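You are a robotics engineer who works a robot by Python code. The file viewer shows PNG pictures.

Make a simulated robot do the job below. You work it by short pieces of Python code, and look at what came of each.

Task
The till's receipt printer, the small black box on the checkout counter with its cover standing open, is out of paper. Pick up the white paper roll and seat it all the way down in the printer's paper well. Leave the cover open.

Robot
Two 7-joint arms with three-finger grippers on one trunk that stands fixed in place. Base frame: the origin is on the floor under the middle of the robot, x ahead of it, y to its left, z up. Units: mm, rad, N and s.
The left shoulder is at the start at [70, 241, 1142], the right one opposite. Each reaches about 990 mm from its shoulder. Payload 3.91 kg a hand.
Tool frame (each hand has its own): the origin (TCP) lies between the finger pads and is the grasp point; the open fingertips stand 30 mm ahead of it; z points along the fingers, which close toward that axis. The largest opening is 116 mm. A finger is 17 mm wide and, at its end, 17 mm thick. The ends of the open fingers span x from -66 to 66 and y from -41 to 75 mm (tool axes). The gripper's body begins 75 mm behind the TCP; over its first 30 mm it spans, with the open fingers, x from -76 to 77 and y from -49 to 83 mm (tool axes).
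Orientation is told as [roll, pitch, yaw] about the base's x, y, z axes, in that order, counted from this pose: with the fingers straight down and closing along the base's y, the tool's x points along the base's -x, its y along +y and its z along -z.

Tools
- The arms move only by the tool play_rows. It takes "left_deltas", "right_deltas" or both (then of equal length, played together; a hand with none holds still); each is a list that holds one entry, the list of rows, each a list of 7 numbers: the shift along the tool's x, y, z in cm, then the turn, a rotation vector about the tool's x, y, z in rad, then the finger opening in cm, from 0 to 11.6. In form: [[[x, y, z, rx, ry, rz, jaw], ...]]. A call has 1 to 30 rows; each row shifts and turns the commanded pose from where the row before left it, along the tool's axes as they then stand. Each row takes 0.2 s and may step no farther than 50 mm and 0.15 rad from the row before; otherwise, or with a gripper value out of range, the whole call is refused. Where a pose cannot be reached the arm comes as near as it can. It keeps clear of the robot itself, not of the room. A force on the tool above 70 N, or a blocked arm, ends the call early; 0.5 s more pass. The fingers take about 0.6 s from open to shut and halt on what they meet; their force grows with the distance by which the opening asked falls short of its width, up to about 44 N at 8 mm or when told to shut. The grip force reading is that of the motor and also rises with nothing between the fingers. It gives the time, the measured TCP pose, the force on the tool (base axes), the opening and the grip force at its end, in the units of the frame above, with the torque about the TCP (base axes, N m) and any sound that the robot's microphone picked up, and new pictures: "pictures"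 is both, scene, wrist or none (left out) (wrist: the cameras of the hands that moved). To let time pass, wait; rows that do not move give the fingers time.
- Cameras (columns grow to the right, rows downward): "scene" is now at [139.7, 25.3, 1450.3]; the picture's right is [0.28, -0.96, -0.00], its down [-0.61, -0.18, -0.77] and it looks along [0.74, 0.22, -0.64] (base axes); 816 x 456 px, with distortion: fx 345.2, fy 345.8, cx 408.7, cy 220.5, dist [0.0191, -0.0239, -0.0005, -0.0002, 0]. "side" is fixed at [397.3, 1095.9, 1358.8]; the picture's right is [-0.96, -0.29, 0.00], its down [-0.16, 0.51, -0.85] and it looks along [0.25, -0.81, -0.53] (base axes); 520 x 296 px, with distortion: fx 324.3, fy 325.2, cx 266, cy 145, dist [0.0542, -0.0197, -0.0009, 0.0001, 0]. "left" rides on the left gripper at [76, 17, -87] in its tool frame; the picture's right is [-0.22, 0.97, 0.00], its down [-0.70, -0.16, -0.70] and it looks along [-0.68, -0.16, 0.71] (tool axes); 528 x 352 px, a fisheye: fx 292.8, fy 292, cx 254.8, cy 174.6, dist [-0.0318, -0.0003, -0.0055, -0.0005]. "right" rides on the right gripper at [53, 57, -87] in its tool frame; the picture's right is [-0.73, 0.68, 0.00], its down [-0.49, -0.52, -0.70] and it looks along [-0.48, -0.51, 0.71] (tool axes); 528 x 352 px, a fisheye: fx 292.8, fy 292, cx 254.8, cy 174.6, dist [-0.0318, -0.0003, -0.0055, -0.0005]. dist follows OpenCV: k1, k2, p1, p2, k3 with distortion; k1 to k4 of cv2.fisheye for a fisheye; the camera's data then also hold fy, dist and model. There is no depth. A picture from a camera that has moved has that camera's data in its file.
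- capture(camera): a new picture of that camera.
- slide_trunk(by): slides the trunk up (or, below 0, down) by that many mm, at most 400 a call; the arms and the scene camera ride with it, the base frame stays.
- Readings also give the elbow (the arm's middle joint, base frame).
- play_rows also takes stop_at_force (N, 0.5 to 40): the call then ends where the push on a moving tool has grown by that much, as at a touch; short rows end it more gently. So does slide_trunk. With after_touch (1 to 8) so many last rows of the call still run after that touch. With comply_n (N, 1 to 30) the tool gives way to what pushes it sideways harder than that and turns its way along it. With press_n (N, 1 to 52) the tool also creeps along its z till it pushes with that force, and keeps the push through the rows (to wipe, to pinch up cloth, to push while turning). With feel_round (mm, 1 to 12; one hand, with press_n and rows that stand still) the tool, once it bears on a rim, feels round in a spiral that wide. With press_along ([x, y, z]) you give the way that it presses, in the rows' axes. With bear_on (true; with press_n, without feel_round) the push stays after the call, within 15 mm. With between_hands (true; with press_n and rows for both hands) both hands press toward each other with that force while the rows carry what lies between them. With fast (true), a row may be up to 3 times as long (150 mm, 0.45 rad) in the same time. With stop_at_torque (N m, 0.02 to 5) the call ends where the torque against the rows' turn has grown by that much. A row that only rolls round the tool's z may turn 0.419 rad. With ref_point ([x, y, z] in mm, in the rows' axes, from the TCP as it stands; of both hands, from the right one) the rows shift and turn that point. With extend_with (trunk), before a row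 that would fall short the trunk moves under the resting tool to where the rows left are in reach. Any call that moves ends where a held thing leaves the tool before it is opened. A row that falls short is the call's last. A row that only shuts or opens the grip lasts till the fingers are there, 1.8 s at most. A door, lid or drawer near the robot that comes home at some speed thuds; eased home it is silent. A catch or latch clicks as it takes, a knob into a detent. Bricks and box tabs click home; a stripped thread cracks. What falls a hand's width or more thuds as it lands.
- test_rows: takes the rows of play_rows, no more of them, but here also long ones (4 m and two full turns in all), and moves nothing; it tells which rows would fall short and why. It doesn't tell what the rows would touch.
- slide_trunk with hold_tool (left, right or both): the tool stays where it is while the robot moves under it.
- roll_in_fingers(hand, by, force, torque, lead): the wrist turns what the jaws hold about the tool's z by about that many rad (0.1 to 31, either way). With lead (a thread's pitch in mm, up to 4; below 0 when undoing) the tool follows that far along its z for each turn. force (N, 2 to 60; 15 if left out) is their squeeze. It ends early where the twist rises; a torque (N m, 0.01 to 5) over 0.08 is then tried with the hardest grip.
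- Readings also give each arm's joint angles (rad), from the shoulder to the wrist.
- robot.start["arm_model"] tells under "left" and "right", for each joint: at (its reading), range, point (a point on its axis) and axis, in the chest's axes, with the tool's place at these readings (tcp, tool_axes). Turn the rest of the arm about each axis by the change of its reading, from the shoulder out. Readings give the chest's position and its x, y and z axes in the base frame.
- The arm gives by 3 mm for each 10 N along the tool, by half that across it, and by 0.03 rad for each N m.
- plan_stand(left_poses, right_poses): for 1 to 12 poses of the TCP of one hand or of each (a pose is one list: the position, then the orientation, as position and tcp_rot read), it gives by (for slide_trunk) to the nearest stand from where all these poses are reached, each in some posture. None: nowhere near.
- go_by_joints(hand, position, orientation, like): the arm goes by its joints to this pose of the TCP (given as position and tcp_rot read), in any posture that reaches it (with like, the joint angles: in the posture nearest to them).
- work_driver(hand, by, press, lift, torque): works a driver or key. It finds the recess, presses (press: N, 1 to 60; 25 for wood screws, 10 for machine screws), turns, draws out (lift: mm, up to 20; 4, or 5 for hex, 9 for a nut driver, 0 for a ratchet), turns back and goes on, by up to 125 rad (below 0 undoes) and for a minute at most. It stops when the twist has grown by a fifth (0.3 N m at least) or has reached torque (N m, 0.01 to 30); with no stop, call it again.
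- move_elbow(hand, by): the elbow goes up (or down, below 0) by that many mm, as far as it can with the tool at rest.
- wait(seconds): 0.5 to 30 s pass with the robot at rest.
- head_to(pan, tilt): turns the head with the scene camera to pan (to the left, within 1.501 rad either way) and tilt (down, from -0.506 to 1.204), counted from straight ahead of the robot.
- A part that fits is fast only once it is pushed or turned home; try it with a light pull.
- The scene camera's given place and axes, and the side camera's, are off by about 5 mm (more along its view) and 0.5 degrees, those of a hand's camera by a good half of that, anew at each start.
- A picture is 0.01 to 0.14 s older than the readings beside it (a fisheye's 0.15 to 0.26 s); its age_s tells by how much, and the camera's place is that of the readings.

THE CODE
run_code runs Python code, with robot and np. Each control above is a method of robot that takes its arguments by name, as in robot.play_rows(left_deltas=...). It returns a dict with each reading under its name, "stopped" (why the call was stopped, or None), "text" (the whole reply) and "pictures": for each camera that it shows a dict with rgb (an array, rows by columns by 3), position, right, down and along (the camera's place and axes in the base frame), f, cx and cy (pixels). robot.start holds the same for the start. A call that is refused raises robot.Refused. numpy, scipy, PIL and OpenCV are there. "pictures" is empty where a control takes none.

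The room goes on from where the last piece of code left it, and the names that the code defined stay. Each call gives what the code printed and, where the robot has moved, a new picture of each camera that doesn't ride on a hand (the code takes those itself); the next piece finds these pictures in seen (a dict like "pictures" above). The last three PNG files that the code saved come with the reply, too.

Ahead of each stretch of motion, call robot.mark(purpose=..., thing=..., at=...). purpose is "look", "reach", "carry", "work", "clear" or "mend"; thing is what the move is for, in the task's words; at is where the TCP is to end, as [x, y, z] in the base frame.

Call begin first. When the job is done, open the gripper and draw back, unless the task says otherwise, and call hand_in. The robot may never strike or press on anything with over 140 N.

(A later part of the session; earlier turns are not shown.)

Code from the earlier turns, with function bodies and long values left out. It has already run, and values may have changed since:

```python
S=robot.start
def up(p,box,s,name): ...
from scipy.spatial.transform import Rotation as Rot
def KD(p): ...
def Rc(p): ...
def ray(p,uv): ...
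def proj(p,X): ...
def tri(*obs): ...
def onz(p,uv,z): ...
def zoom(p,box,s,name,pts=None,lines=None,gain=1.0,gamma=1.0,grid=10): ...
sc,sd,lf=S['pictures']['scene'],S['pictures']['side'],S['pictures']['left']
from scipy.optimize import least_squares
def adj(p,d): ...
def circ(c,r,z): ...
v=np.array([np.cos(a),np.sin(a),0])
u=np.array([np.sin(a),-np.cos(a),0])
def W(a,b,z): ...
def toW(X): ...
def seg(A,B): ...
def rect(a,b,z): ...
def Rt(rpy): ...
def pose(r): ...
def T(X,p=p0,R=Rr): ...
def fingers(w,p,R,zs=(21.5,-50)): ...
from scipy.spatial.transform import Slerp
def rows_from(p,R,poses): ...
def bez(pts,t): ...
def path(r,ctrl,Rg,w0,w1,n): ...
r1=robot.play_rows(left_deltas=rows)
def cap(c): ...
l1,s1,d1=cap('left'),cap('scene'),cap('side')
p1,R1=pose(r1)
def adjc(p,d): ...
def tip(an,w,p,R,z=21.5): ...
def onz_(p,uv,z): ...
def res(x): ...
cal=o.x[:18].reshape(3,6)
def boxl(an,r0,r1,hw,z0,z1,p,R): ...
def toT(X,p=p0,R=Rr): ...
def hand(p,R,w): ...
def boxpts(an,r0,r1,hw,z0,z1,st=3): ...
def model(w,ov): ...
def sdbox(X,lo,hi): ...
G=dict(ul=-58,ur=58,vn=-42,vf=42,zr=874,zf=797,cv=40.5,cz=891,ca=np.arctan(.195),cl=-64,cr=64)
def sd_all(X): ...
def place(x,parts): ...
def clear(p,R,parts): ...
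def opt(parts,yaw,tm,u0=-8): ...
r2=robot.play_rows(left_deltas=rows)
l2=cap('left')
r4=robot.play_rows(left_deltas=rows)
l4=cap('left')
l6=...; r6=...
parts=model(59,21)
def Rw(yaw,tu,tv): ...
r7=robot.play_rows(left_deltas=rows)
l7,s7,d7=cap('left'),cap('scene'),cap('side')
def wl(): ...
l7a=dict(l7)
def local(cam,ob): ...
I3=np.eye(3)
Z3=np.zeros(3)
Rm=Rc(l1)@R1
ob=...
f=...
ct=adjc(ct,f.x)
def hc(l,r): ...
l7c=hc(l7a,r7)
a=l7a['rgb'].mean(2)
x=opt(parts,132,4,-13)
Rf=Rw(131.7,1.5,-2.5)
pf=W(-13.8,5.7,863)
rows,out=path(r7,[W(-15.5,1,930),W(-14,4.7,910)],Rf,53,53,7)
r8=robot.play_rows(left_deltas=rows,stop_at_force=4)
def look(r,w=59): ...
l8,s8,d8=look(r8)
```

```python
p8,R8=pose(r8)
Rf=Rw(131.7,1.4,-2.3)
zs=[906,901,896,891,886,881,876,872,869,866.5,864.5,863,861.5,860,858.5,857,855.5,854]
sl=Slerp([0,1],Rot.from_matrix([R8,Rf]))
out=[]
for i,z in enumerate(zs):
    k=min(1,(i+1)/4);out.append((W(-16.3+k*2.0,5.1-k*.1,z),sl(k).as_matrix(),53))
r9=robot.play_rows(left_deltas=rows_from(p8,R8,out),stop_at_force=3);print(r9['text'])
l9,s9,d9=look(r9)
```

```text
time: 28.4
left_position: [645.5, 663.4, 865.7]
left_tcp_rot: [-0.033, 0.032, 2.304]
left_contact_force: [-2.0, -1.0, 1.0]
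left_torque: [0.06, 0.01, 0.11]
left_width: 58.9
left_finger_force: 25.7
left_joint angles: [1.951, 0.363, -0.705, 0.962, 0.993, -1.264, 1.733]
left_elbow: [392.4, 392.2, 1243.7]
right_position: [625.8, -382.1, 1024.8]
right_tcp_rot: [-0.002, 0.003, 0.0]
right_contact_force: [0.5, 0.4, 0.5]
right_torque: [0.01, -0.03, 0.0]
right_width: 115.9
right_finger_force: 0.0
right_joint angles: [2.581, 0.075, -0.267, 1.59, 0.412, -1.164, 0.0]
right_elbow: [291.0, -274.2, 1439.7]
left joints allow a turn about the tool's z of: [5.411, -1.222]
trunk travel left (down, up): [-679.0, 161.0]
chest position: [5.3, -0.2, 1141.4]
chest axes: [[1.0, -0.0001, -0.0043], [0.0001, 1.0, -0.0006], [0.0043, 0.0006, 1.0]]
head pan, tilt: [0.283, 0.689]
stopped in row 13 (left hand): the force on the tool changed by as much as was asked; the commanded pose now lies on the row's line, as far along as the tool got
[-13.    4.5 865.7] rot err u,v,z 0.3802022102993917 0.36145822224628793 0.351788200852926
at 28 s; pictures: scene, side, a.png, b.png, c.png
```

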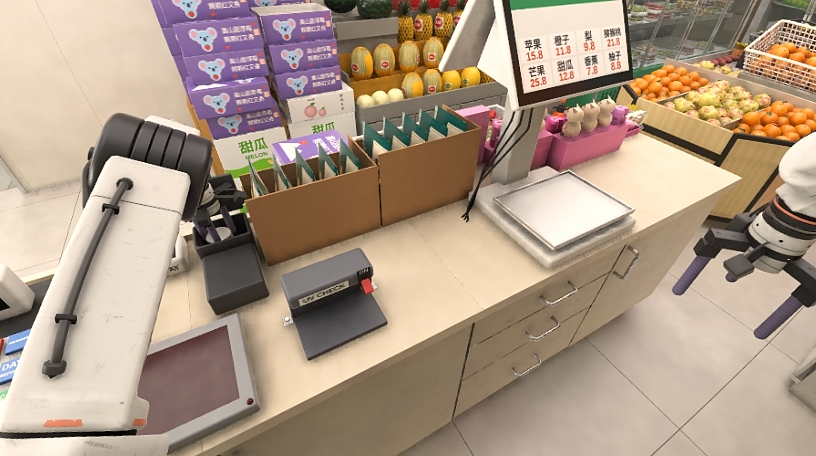

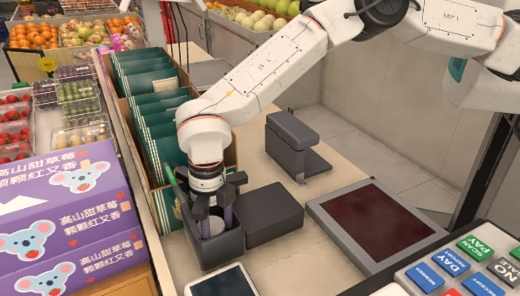

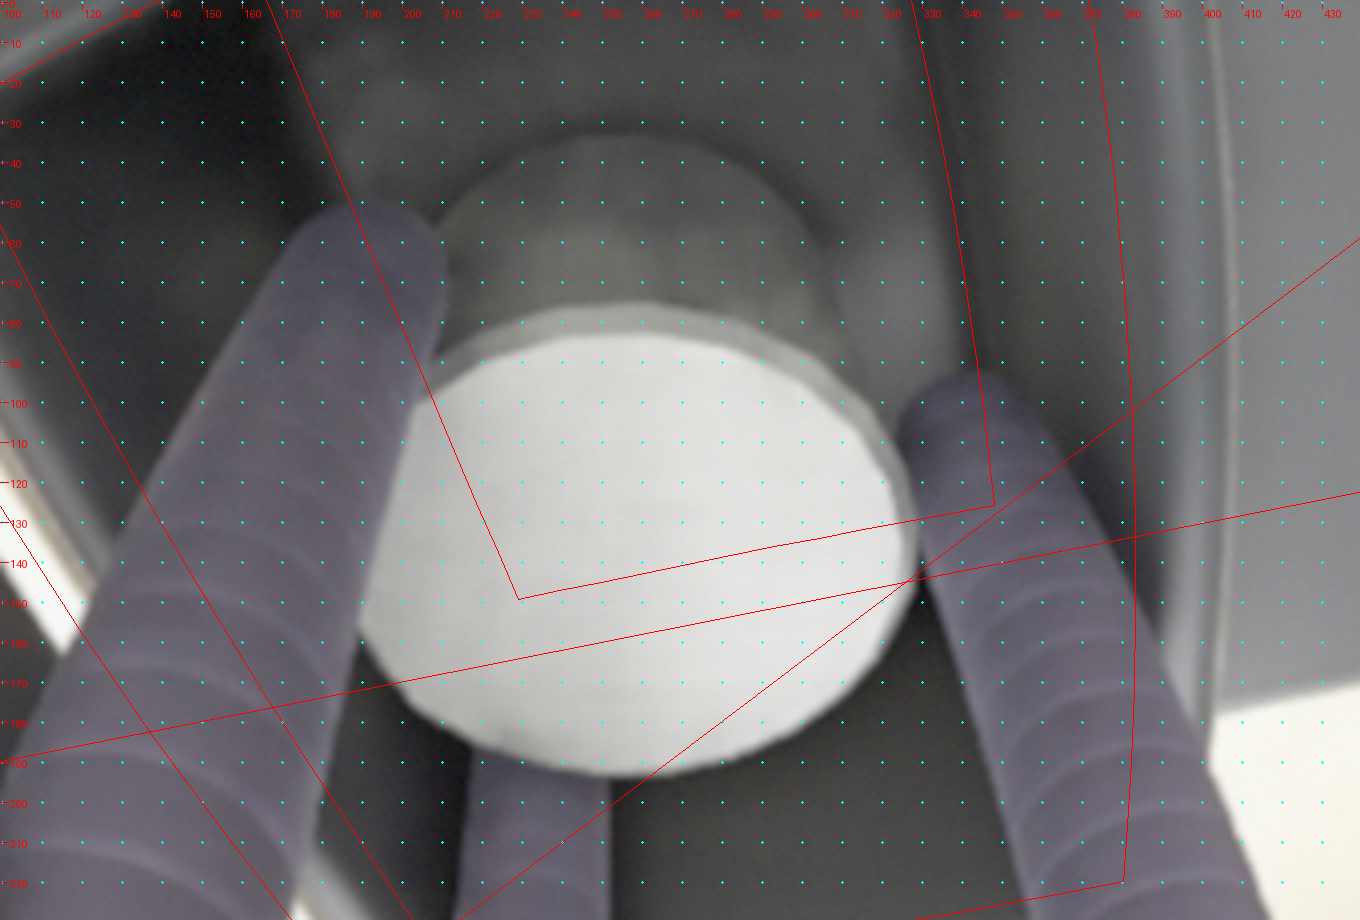

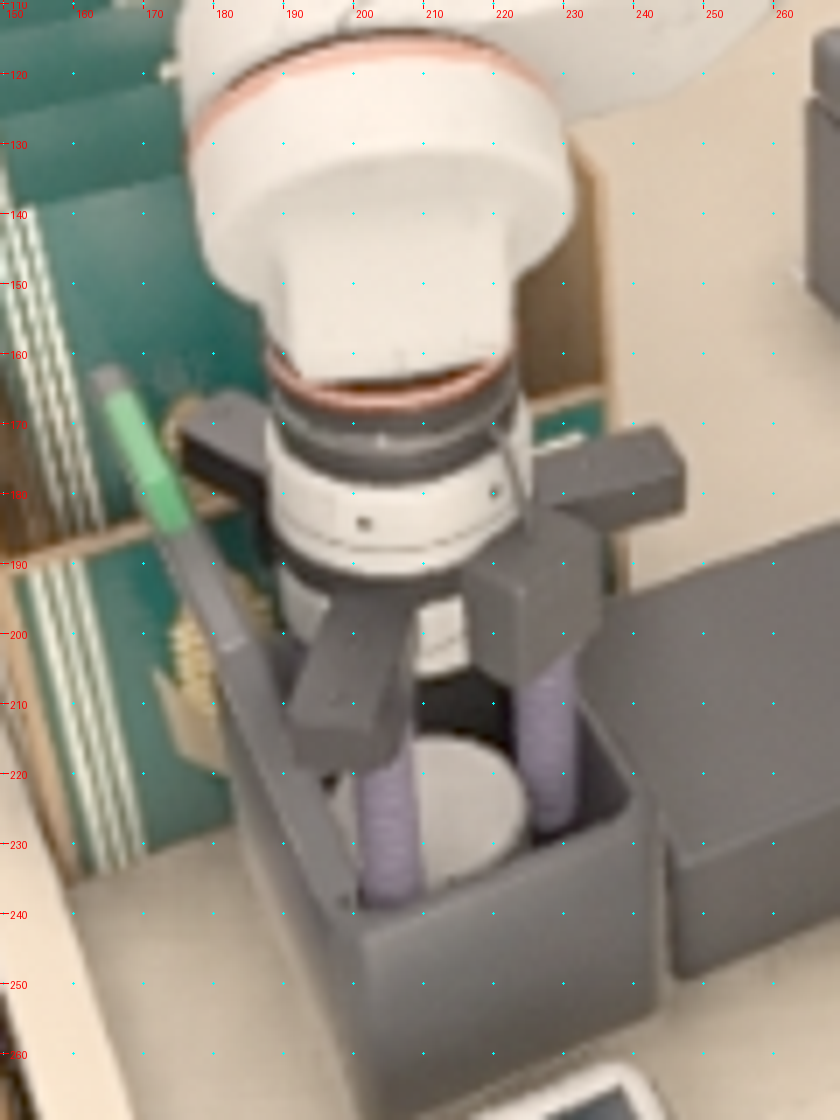

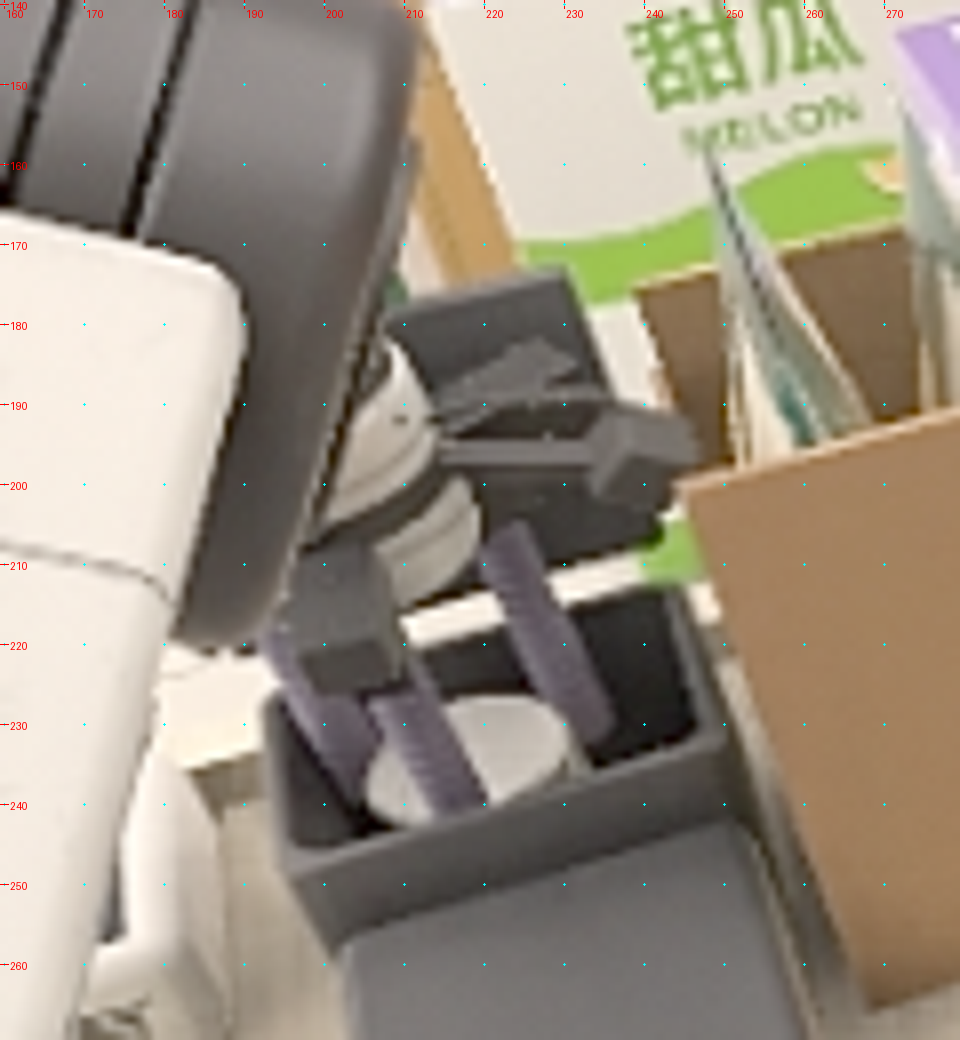

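```python
w=robot.wait(seconds=1);print(w['text'])
F=np.array(w['left_mean force']);Tq=np.array(w['left_torque']);print(F@u,F@v,F[2],Tq@u,Tq@v,Tq[2])
l9a=dict(l9);l9a['rgb']=np.mean([np.array(cap('left')['rgb'],float) for _ in range(4)],0)
zoom(l9a,(0,0,528,352),2,'a.png',gamma=.6,gain=1.3,grid=0)
zoom(l9a,(140,0,400,130),5,'b.png',gamma=.8,gain=4,grid=10)
zoom(l8,(140,0,400,130),5,'c.png',gamma=.8,gain=3,grid=10)
```

```text
time: 29.4
left_position: [645.5, 663.5, 865.7]
left_tcp_rot: [-0.033, 0.032, 2.304]
left_contact_force: [-0.9, -1.4, 0.5]
left_mean force: [-1.34, -1.58, 0.86]
left_torque: [0.04, -0.02, 0.09]
left_width: 58.9
left_finger_force: 26.2
left_joint angles: [1.951, 0.363, -0.705, 0.963, 0.993, -1.262, 1.731]
left_elbow: [392.4, 392.2, 1243.7]
right_position: [625.9, -382.0, 1024.9]
right_tcp_rot: [-0.002, 0.003, 0.0]
right_contact_force: [0.0, 0.3, 0.9]
right_mean force: [-0.08, 0.05, 0.06]
right_torque: [0.02, 0.0, 0.0]
right_width: 115.9
right_finger_force: 0.0
right_joint angles: [2.583, 0.075, -0.267, 1.59, 0.412, -1.164, 0.0]
right_elbow: [291.0, -274.2, 1439.7]
trunk travel left (down, up): [-679.0, 161.0]
chest position: [5.4, -0.2, 1141.4]
chest axes: [[1.0, 0.0, -0.0043], [0.0, 1.0, -0.0006], [0.0043, 0.0006, 1.0]]
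head pan, tilt: [0.283, 0.689]
0.16970562748477155 -2.064751801064719 0.86 0.04242640687119285 0.014142135623730956 0.09
at 29 s; pictures: scene, side, a.png, b.png, c.png
```

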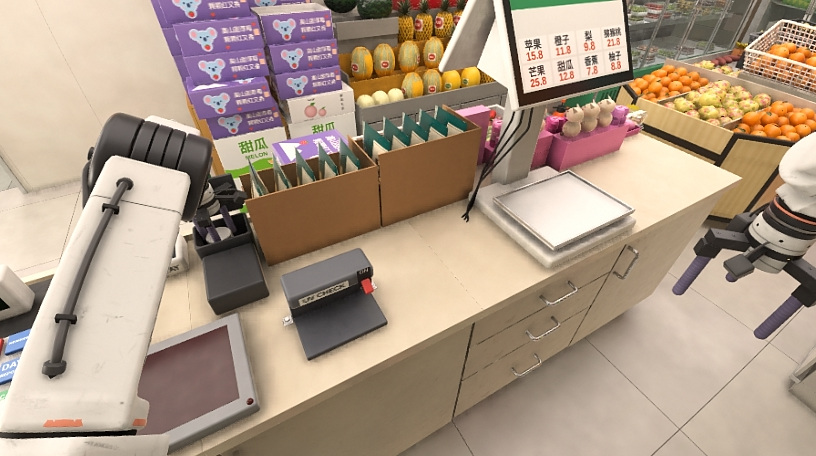

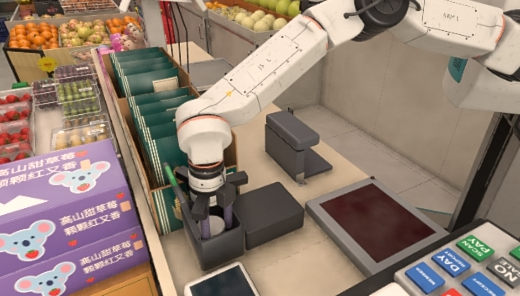

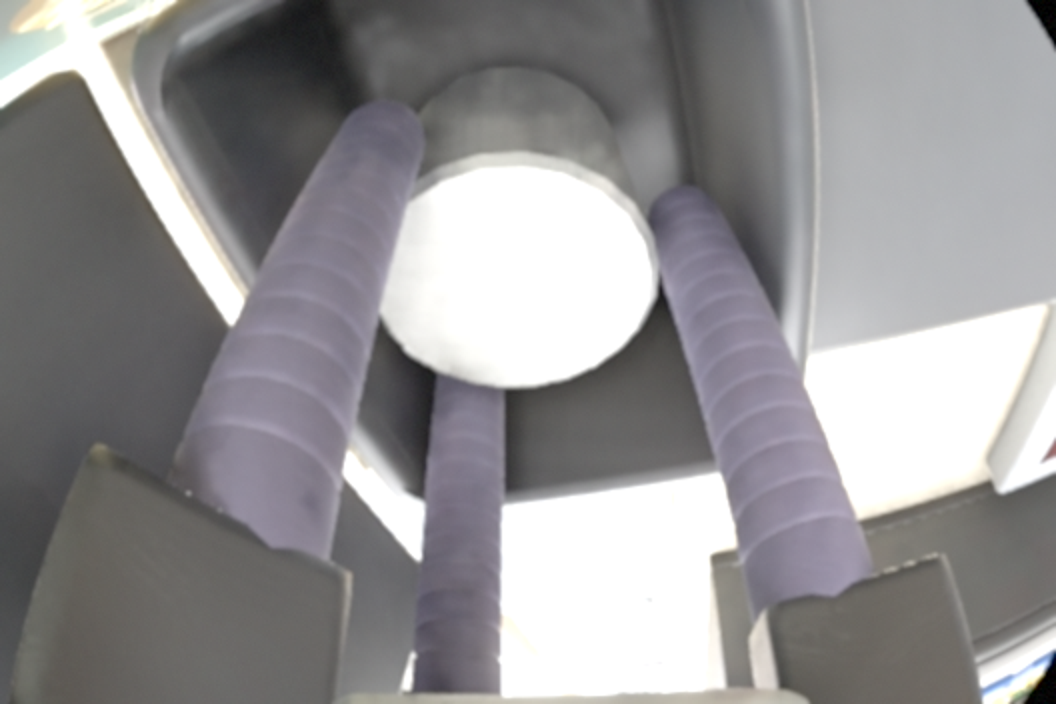

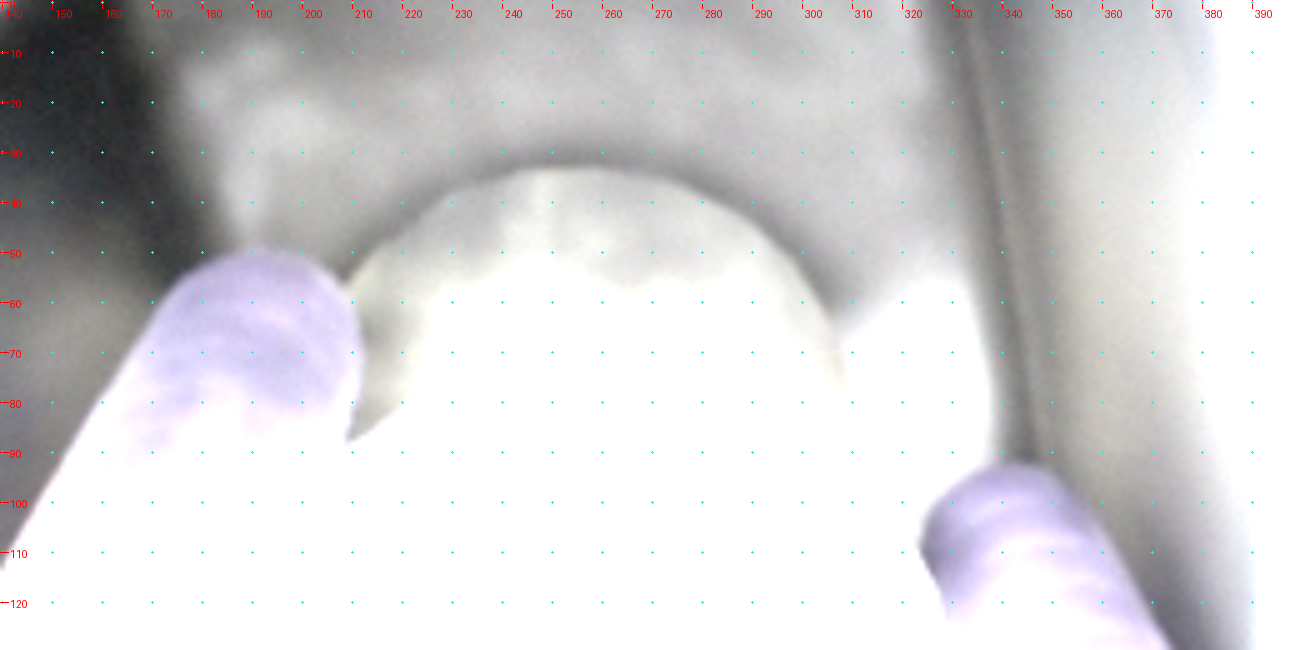

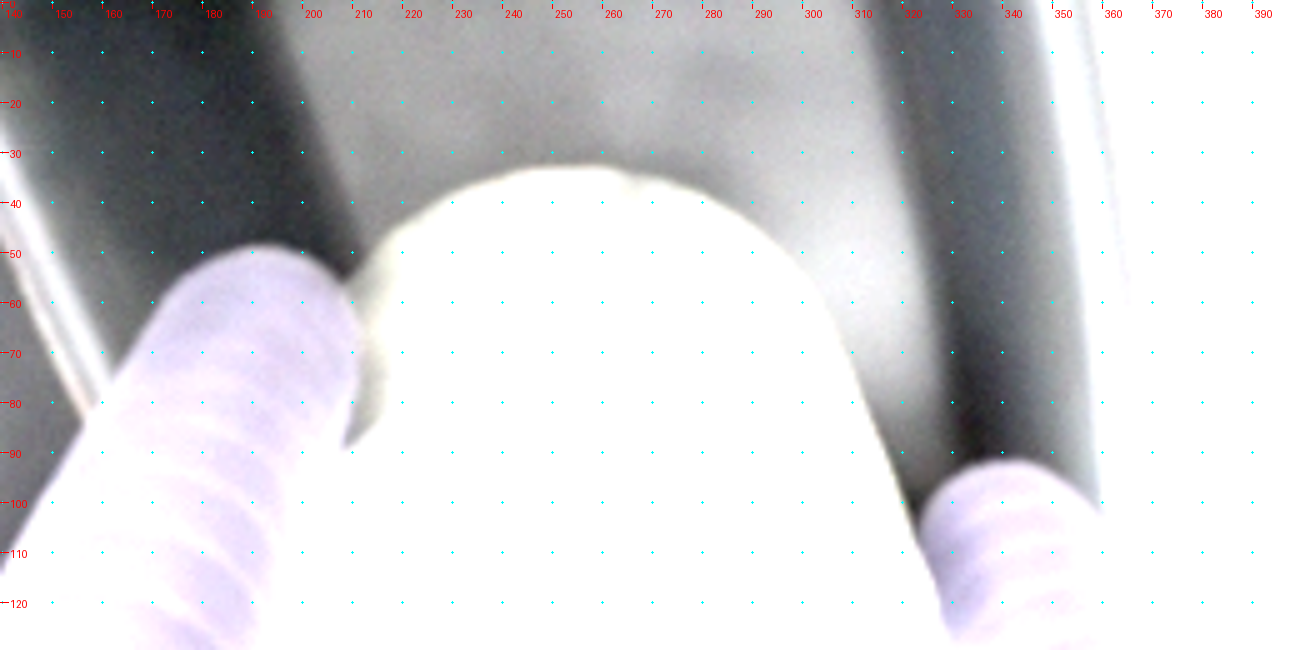

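```python
p9,R9=pose(r9)
robot.mark(purpose='work',thing='white paper roll',at=(p9-1*v+[0,0,-3]).round().tolist())
out=[(p9-min(1,.5*(i+1))*v+np.array([0,0,-1.0*(i+1)]),R9,53) for i in range(9)]
r10=robot.play_rows(left_deltas=rows_from(p9,R9,out),stop_at_force=6);print(r10['text'])
l10,s10,d10=look(r10)
```

```text
time: 30.9
left_position: [645.5, 662.9, 864.6]
left_tcp_rot: [-0.032, 0.032, 2.303]
left_contact_force: [0.5, 0.4, 2.1]
left_torque: [0.07, 0.0, 0.03]
left_width: 58.9
left_finger_force: 26.1
left_joint angles: [1.955, 0.361, -0.705, 0.969, 0.99, -1.26, 1.728]
left_elbow: [393.5, 392.2, 1246.8]
right_position: [625.9, -381.9, 1024.9]
right_tcp_rot: [-0.002, 0.003, 0.0]
right_contact_force: [-1.2, -0.7, -1.0]
right_torque: [-0.02, -0.02, 0.0]
right_width: 115.9
right_finger_force: 0.2
right_joint angles: [2.583, 0.075, -0.269, 1.59, 0.412, -1.164, 0.0]
right_elbow: [291.0, -274.2, 1439.7]
left joints allow a turn about the tool's z of: [5.411, -1.222]
trunk travel left (down, up): [-679.0, 161.0]
chest position: [5.5, 0.1, 1141.4]
chest axes: [[1.0, 0.0, -0.0045], [0.0, 1.0, -0.0009], [0.0045, 0.0009, 1.0]]
head pan, tilt: [0.283, 0.689]
stopped in row 5 (left hand): the force on the tool changed by as much as was asked; the commanded pose now lies on the row's line, as far along as the tool got
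[-12.7   4.2 864.6] rot err u,v,z 0.3232111936476855 0.36445335279337576 0.29246911123991604
at 31 s; pictures: scene, side, a.png, b.png, c.png
```

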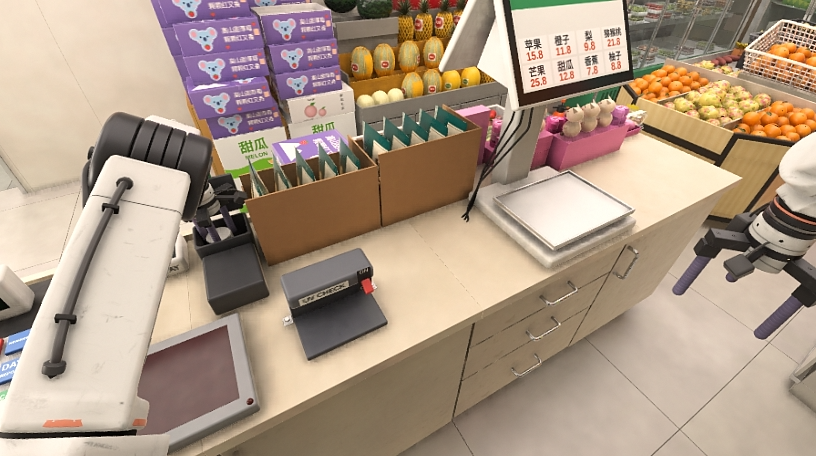

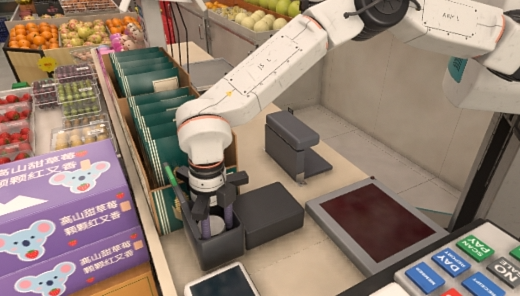

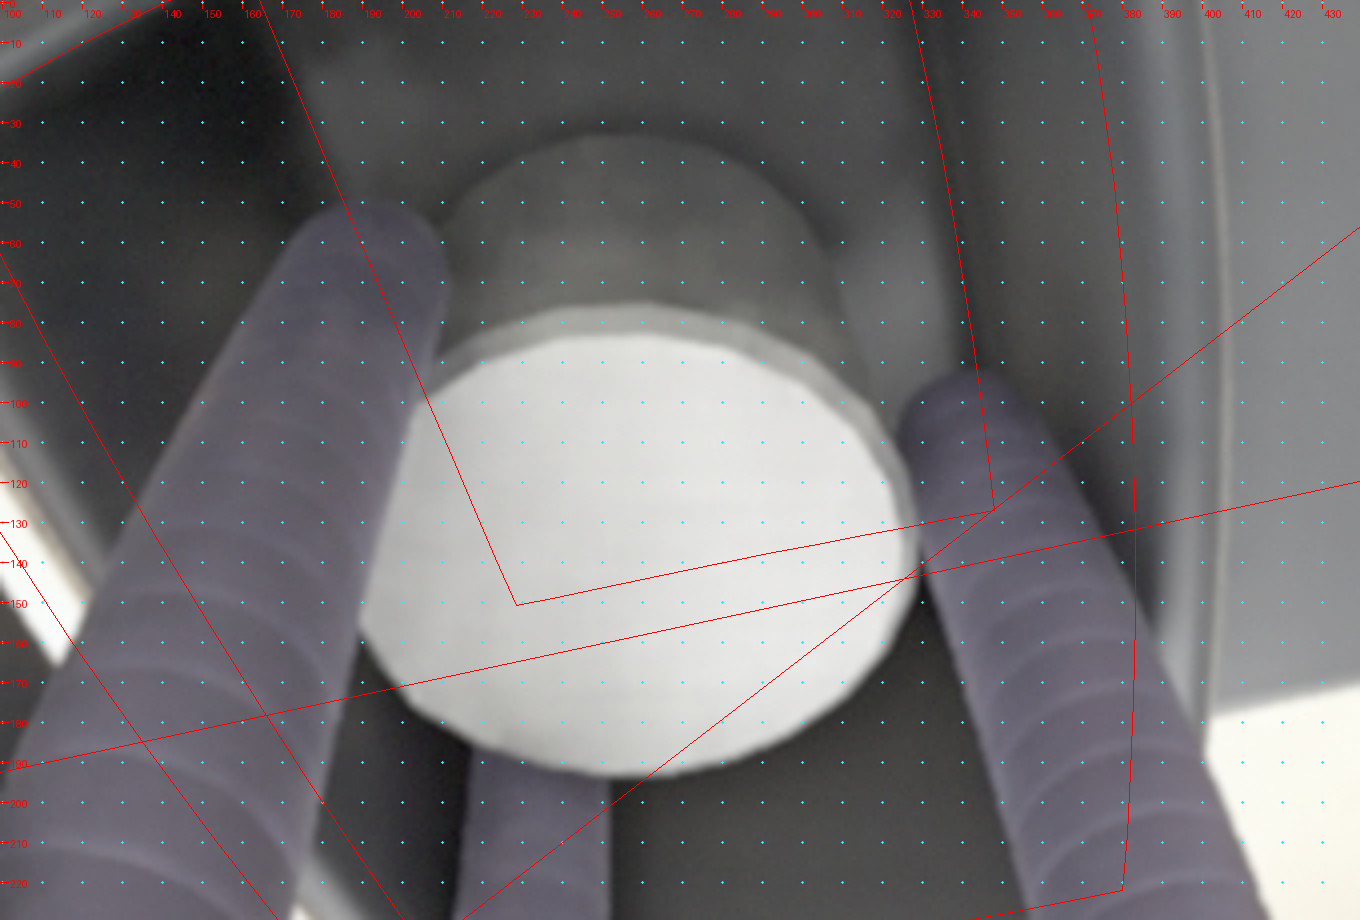

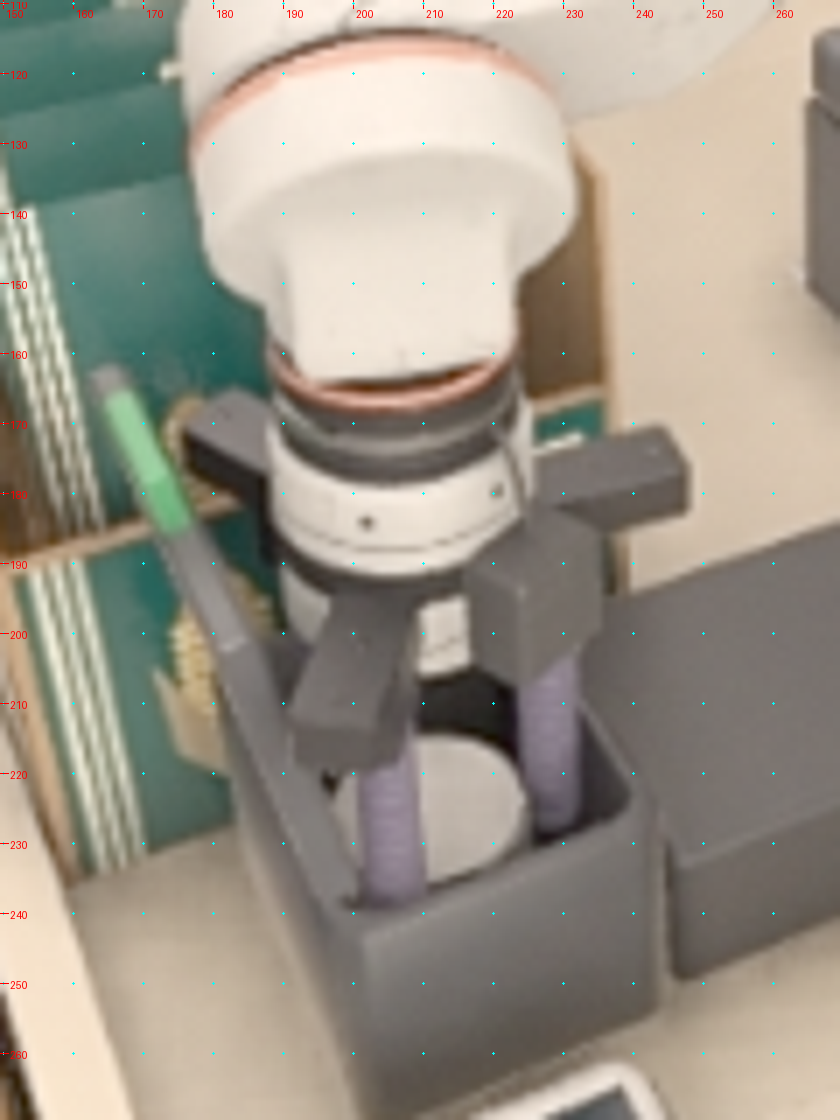

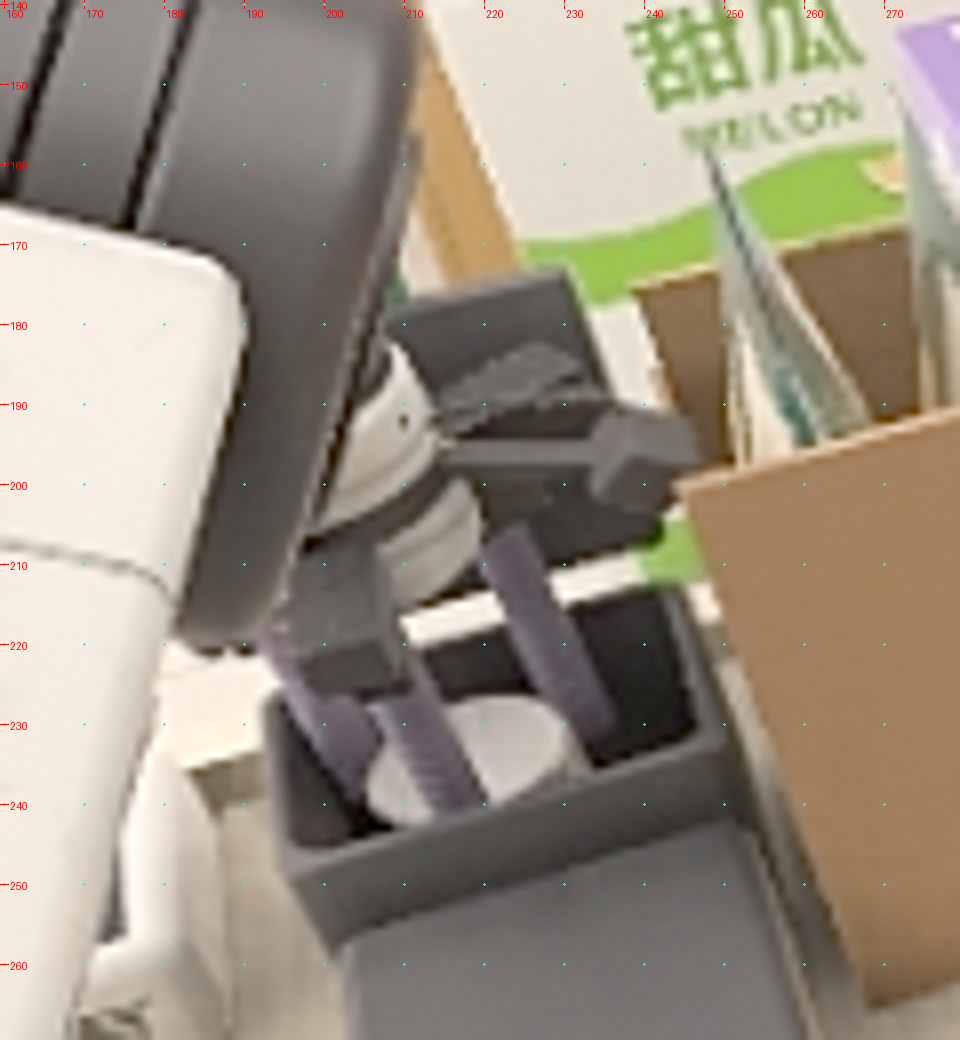

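```python
end=W(-45,-130,1085)
robot.mark(purpose='clear',thing='white paper roll',at=end.round().tolist())
r11=robot.play_rows(left_deltas=[[[0,0,0,0,0,0,6.3]]]);print(r11['left_width'],r11['left_finger_force'],r11['left_contact_force'],r11['left_torque'],r11['stopped'])
if r11['left_width']>61.5 and np.linalg.norm(r11['left_contact_force'])<5:
    p11,R11=pose(r11)
    pts=[p11+[0,0,h] for h in(3,9,18,30,45,63)]
    ctrl=[pts[-1],pts[-1]+[0,0,90],end]
    pts+=[bez(ctrl,t) for t in(.12,.26,.41,.56,.70,.82,.91,.97,1)]
    hp=model(63,21);del hp['roll']
    print([round(min(clear(q,R11,hp).values()),1) for q in pts])
    r12=robot.play_rows(left_deltas=rows_from(p11,R11,[(q,R11,63) for q in pts]));print(r12['text'])
    l12,s12,d12=hc(cap('left'),r12),adjc(cap('scene'),cal[0]),adjc(cap('side'),cal[1])
    zoom(l12,(0,0,528,352),2,'a.png',gamma=.7,grid=0)
    zoom(d12,(150,150,270,280),7,'b.png',gamma=.7,grid=10)
    zoom(s12,(160,160,280,280),8,'c.png',gamma=.7,grid=10)
else: look(r11)
```

```text
61.9 0.1 [2.2, 4.2, 1.5] [-0.06, -0.09, 0.04] None
[np.float64(-1.4), np.float64(-1.2), np.float64(-1.0), np.float64(-0.6), np.float64(2.8), np.float64(5.1), np.float64(10.7), np.float64(22.0), np.float64(39.6), np.float64(63.1), np.float64(77.9), np.float64(79.6), np.float64(87.9), np.float64(96.0), np.float64(100.7)]
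time: 35.5
left_position: [528.7, 592.5, 1086.1]
left_tcp_rot: [-0.025, 0.033, 2.299]
left_contact_force: [-0.2, -0.9, -0.1]
left_torque: [0.01, 0.0, 0.02]
left_width: 62.8
left_finger_force: 0.0
left_joint angles: [2.531, 0.065, -0.888, 1.534, 0.899, -1.384, 1.686]
left_elbow: [297.7, 290.4, 1431.5]
right_position: [625.9, -382.1, 1024.8]
right_tcp_rot: [-0.002, 0.003, 0.0]
right_contact_force: [0.9, -0.8, -0.2]
right_torque: [-0.01, 0.02, -0.02]
right_width: 115.9
right_finger_force: 0.0
right_joint angles: [2.581, 0.075, -0.267, 1.588, 0.412, -1.164, 0.0]
right_elbow: [291.7, -276.6, 1436.5]
left joints allow a turn about the tool's z of: [5.411, -1.396]
trunk travel left (down, up): [-679.0, 161.0]
chest position: [4.3, 0.8, 1141.0]
chest axes: [[1.0, 0.0, -0.004], [0.0, 1.0, -0.0005], [0.004, 0.0005, 1.0]]
head pan, tilt: [0.283, 0.689]
at 36 s; pictures: scene, side, a.png, b.png, c.png
```

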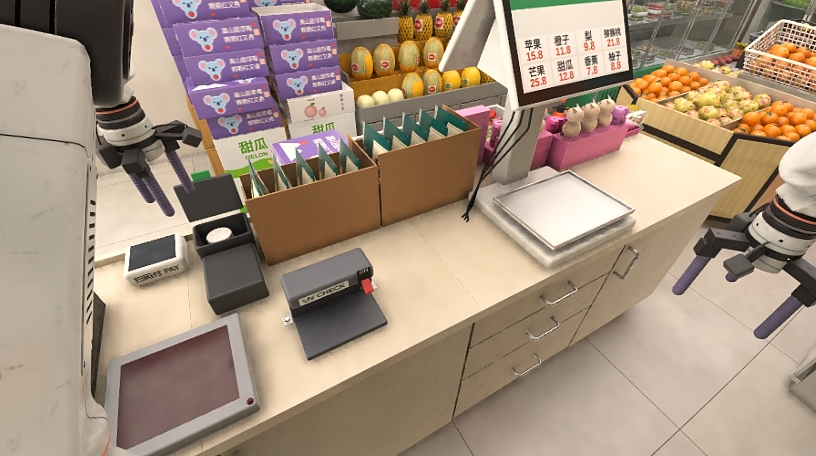

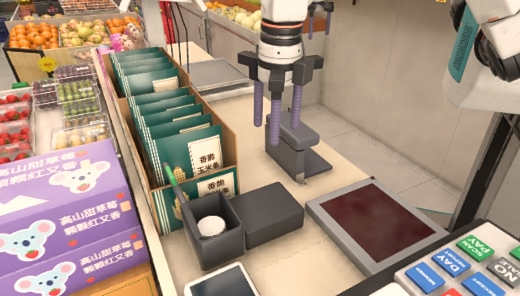

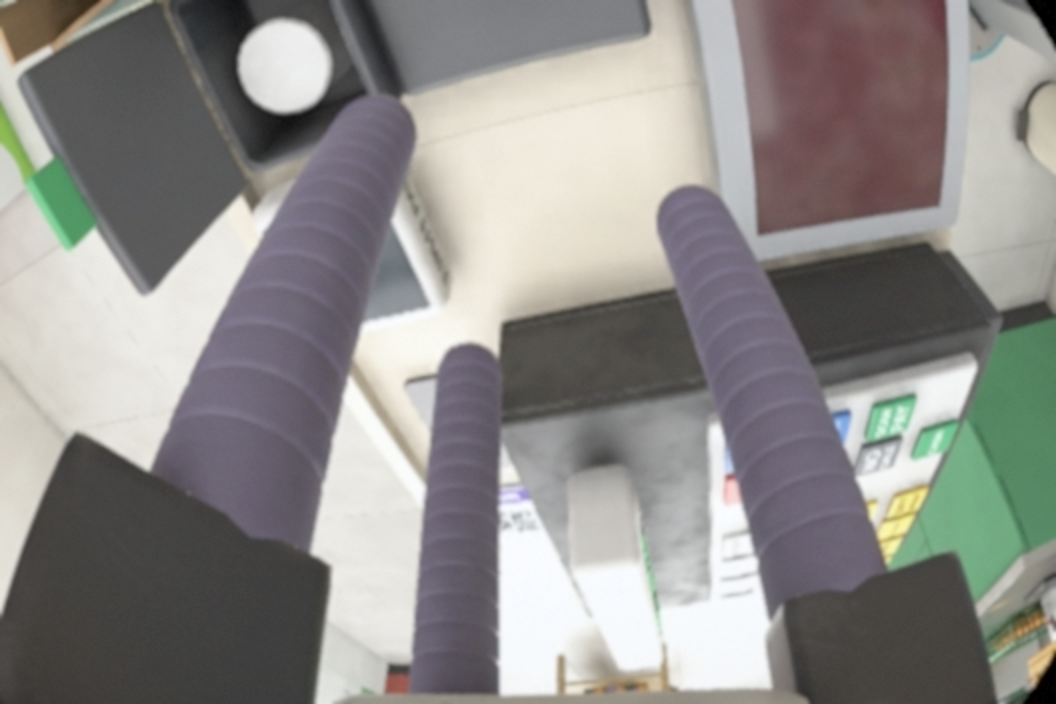

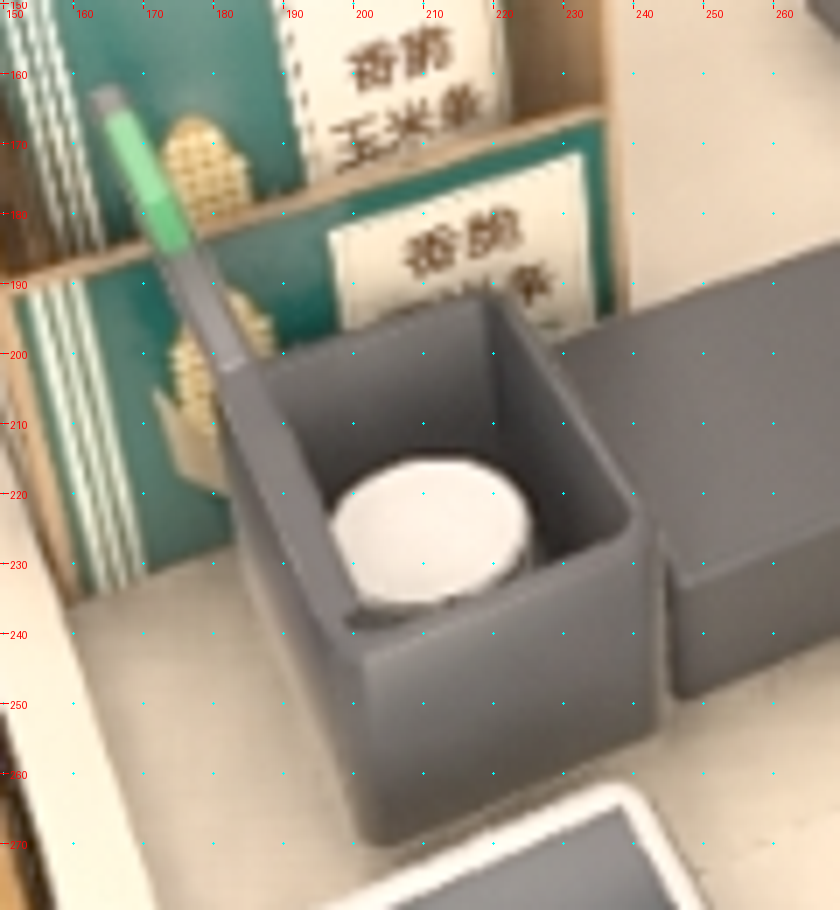

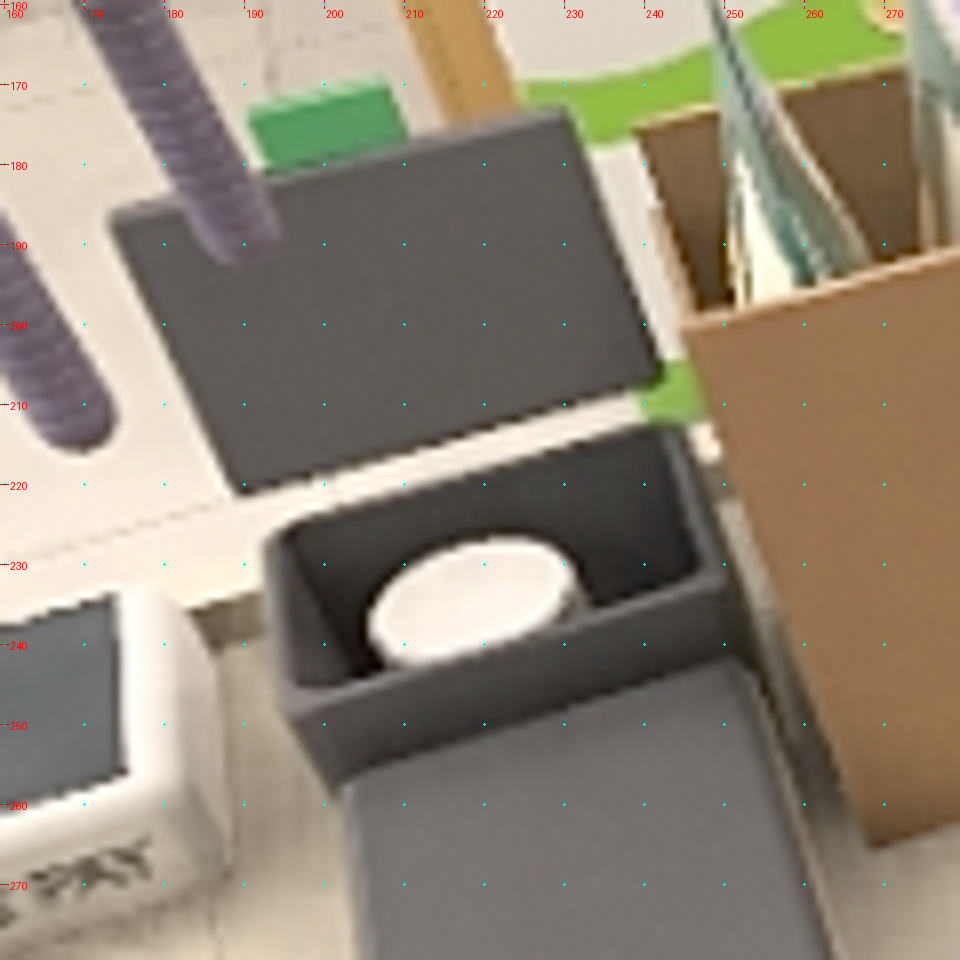

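```python
X,e=tri((d12,(210.7,225.2)),(s12,(218.6,234.8)),(l12,(142.3,32.5)));print(toW(X),e,'bottom above counter',X[2]-847)
```

```text
[-10.6   5.4 853.5] [0.4, 0.3, 0.2] bottom above counter 6.5
at 36 s; pictures: none, as the robot has not moved
```

Request:
hand_in()

```text
Handed in.
```

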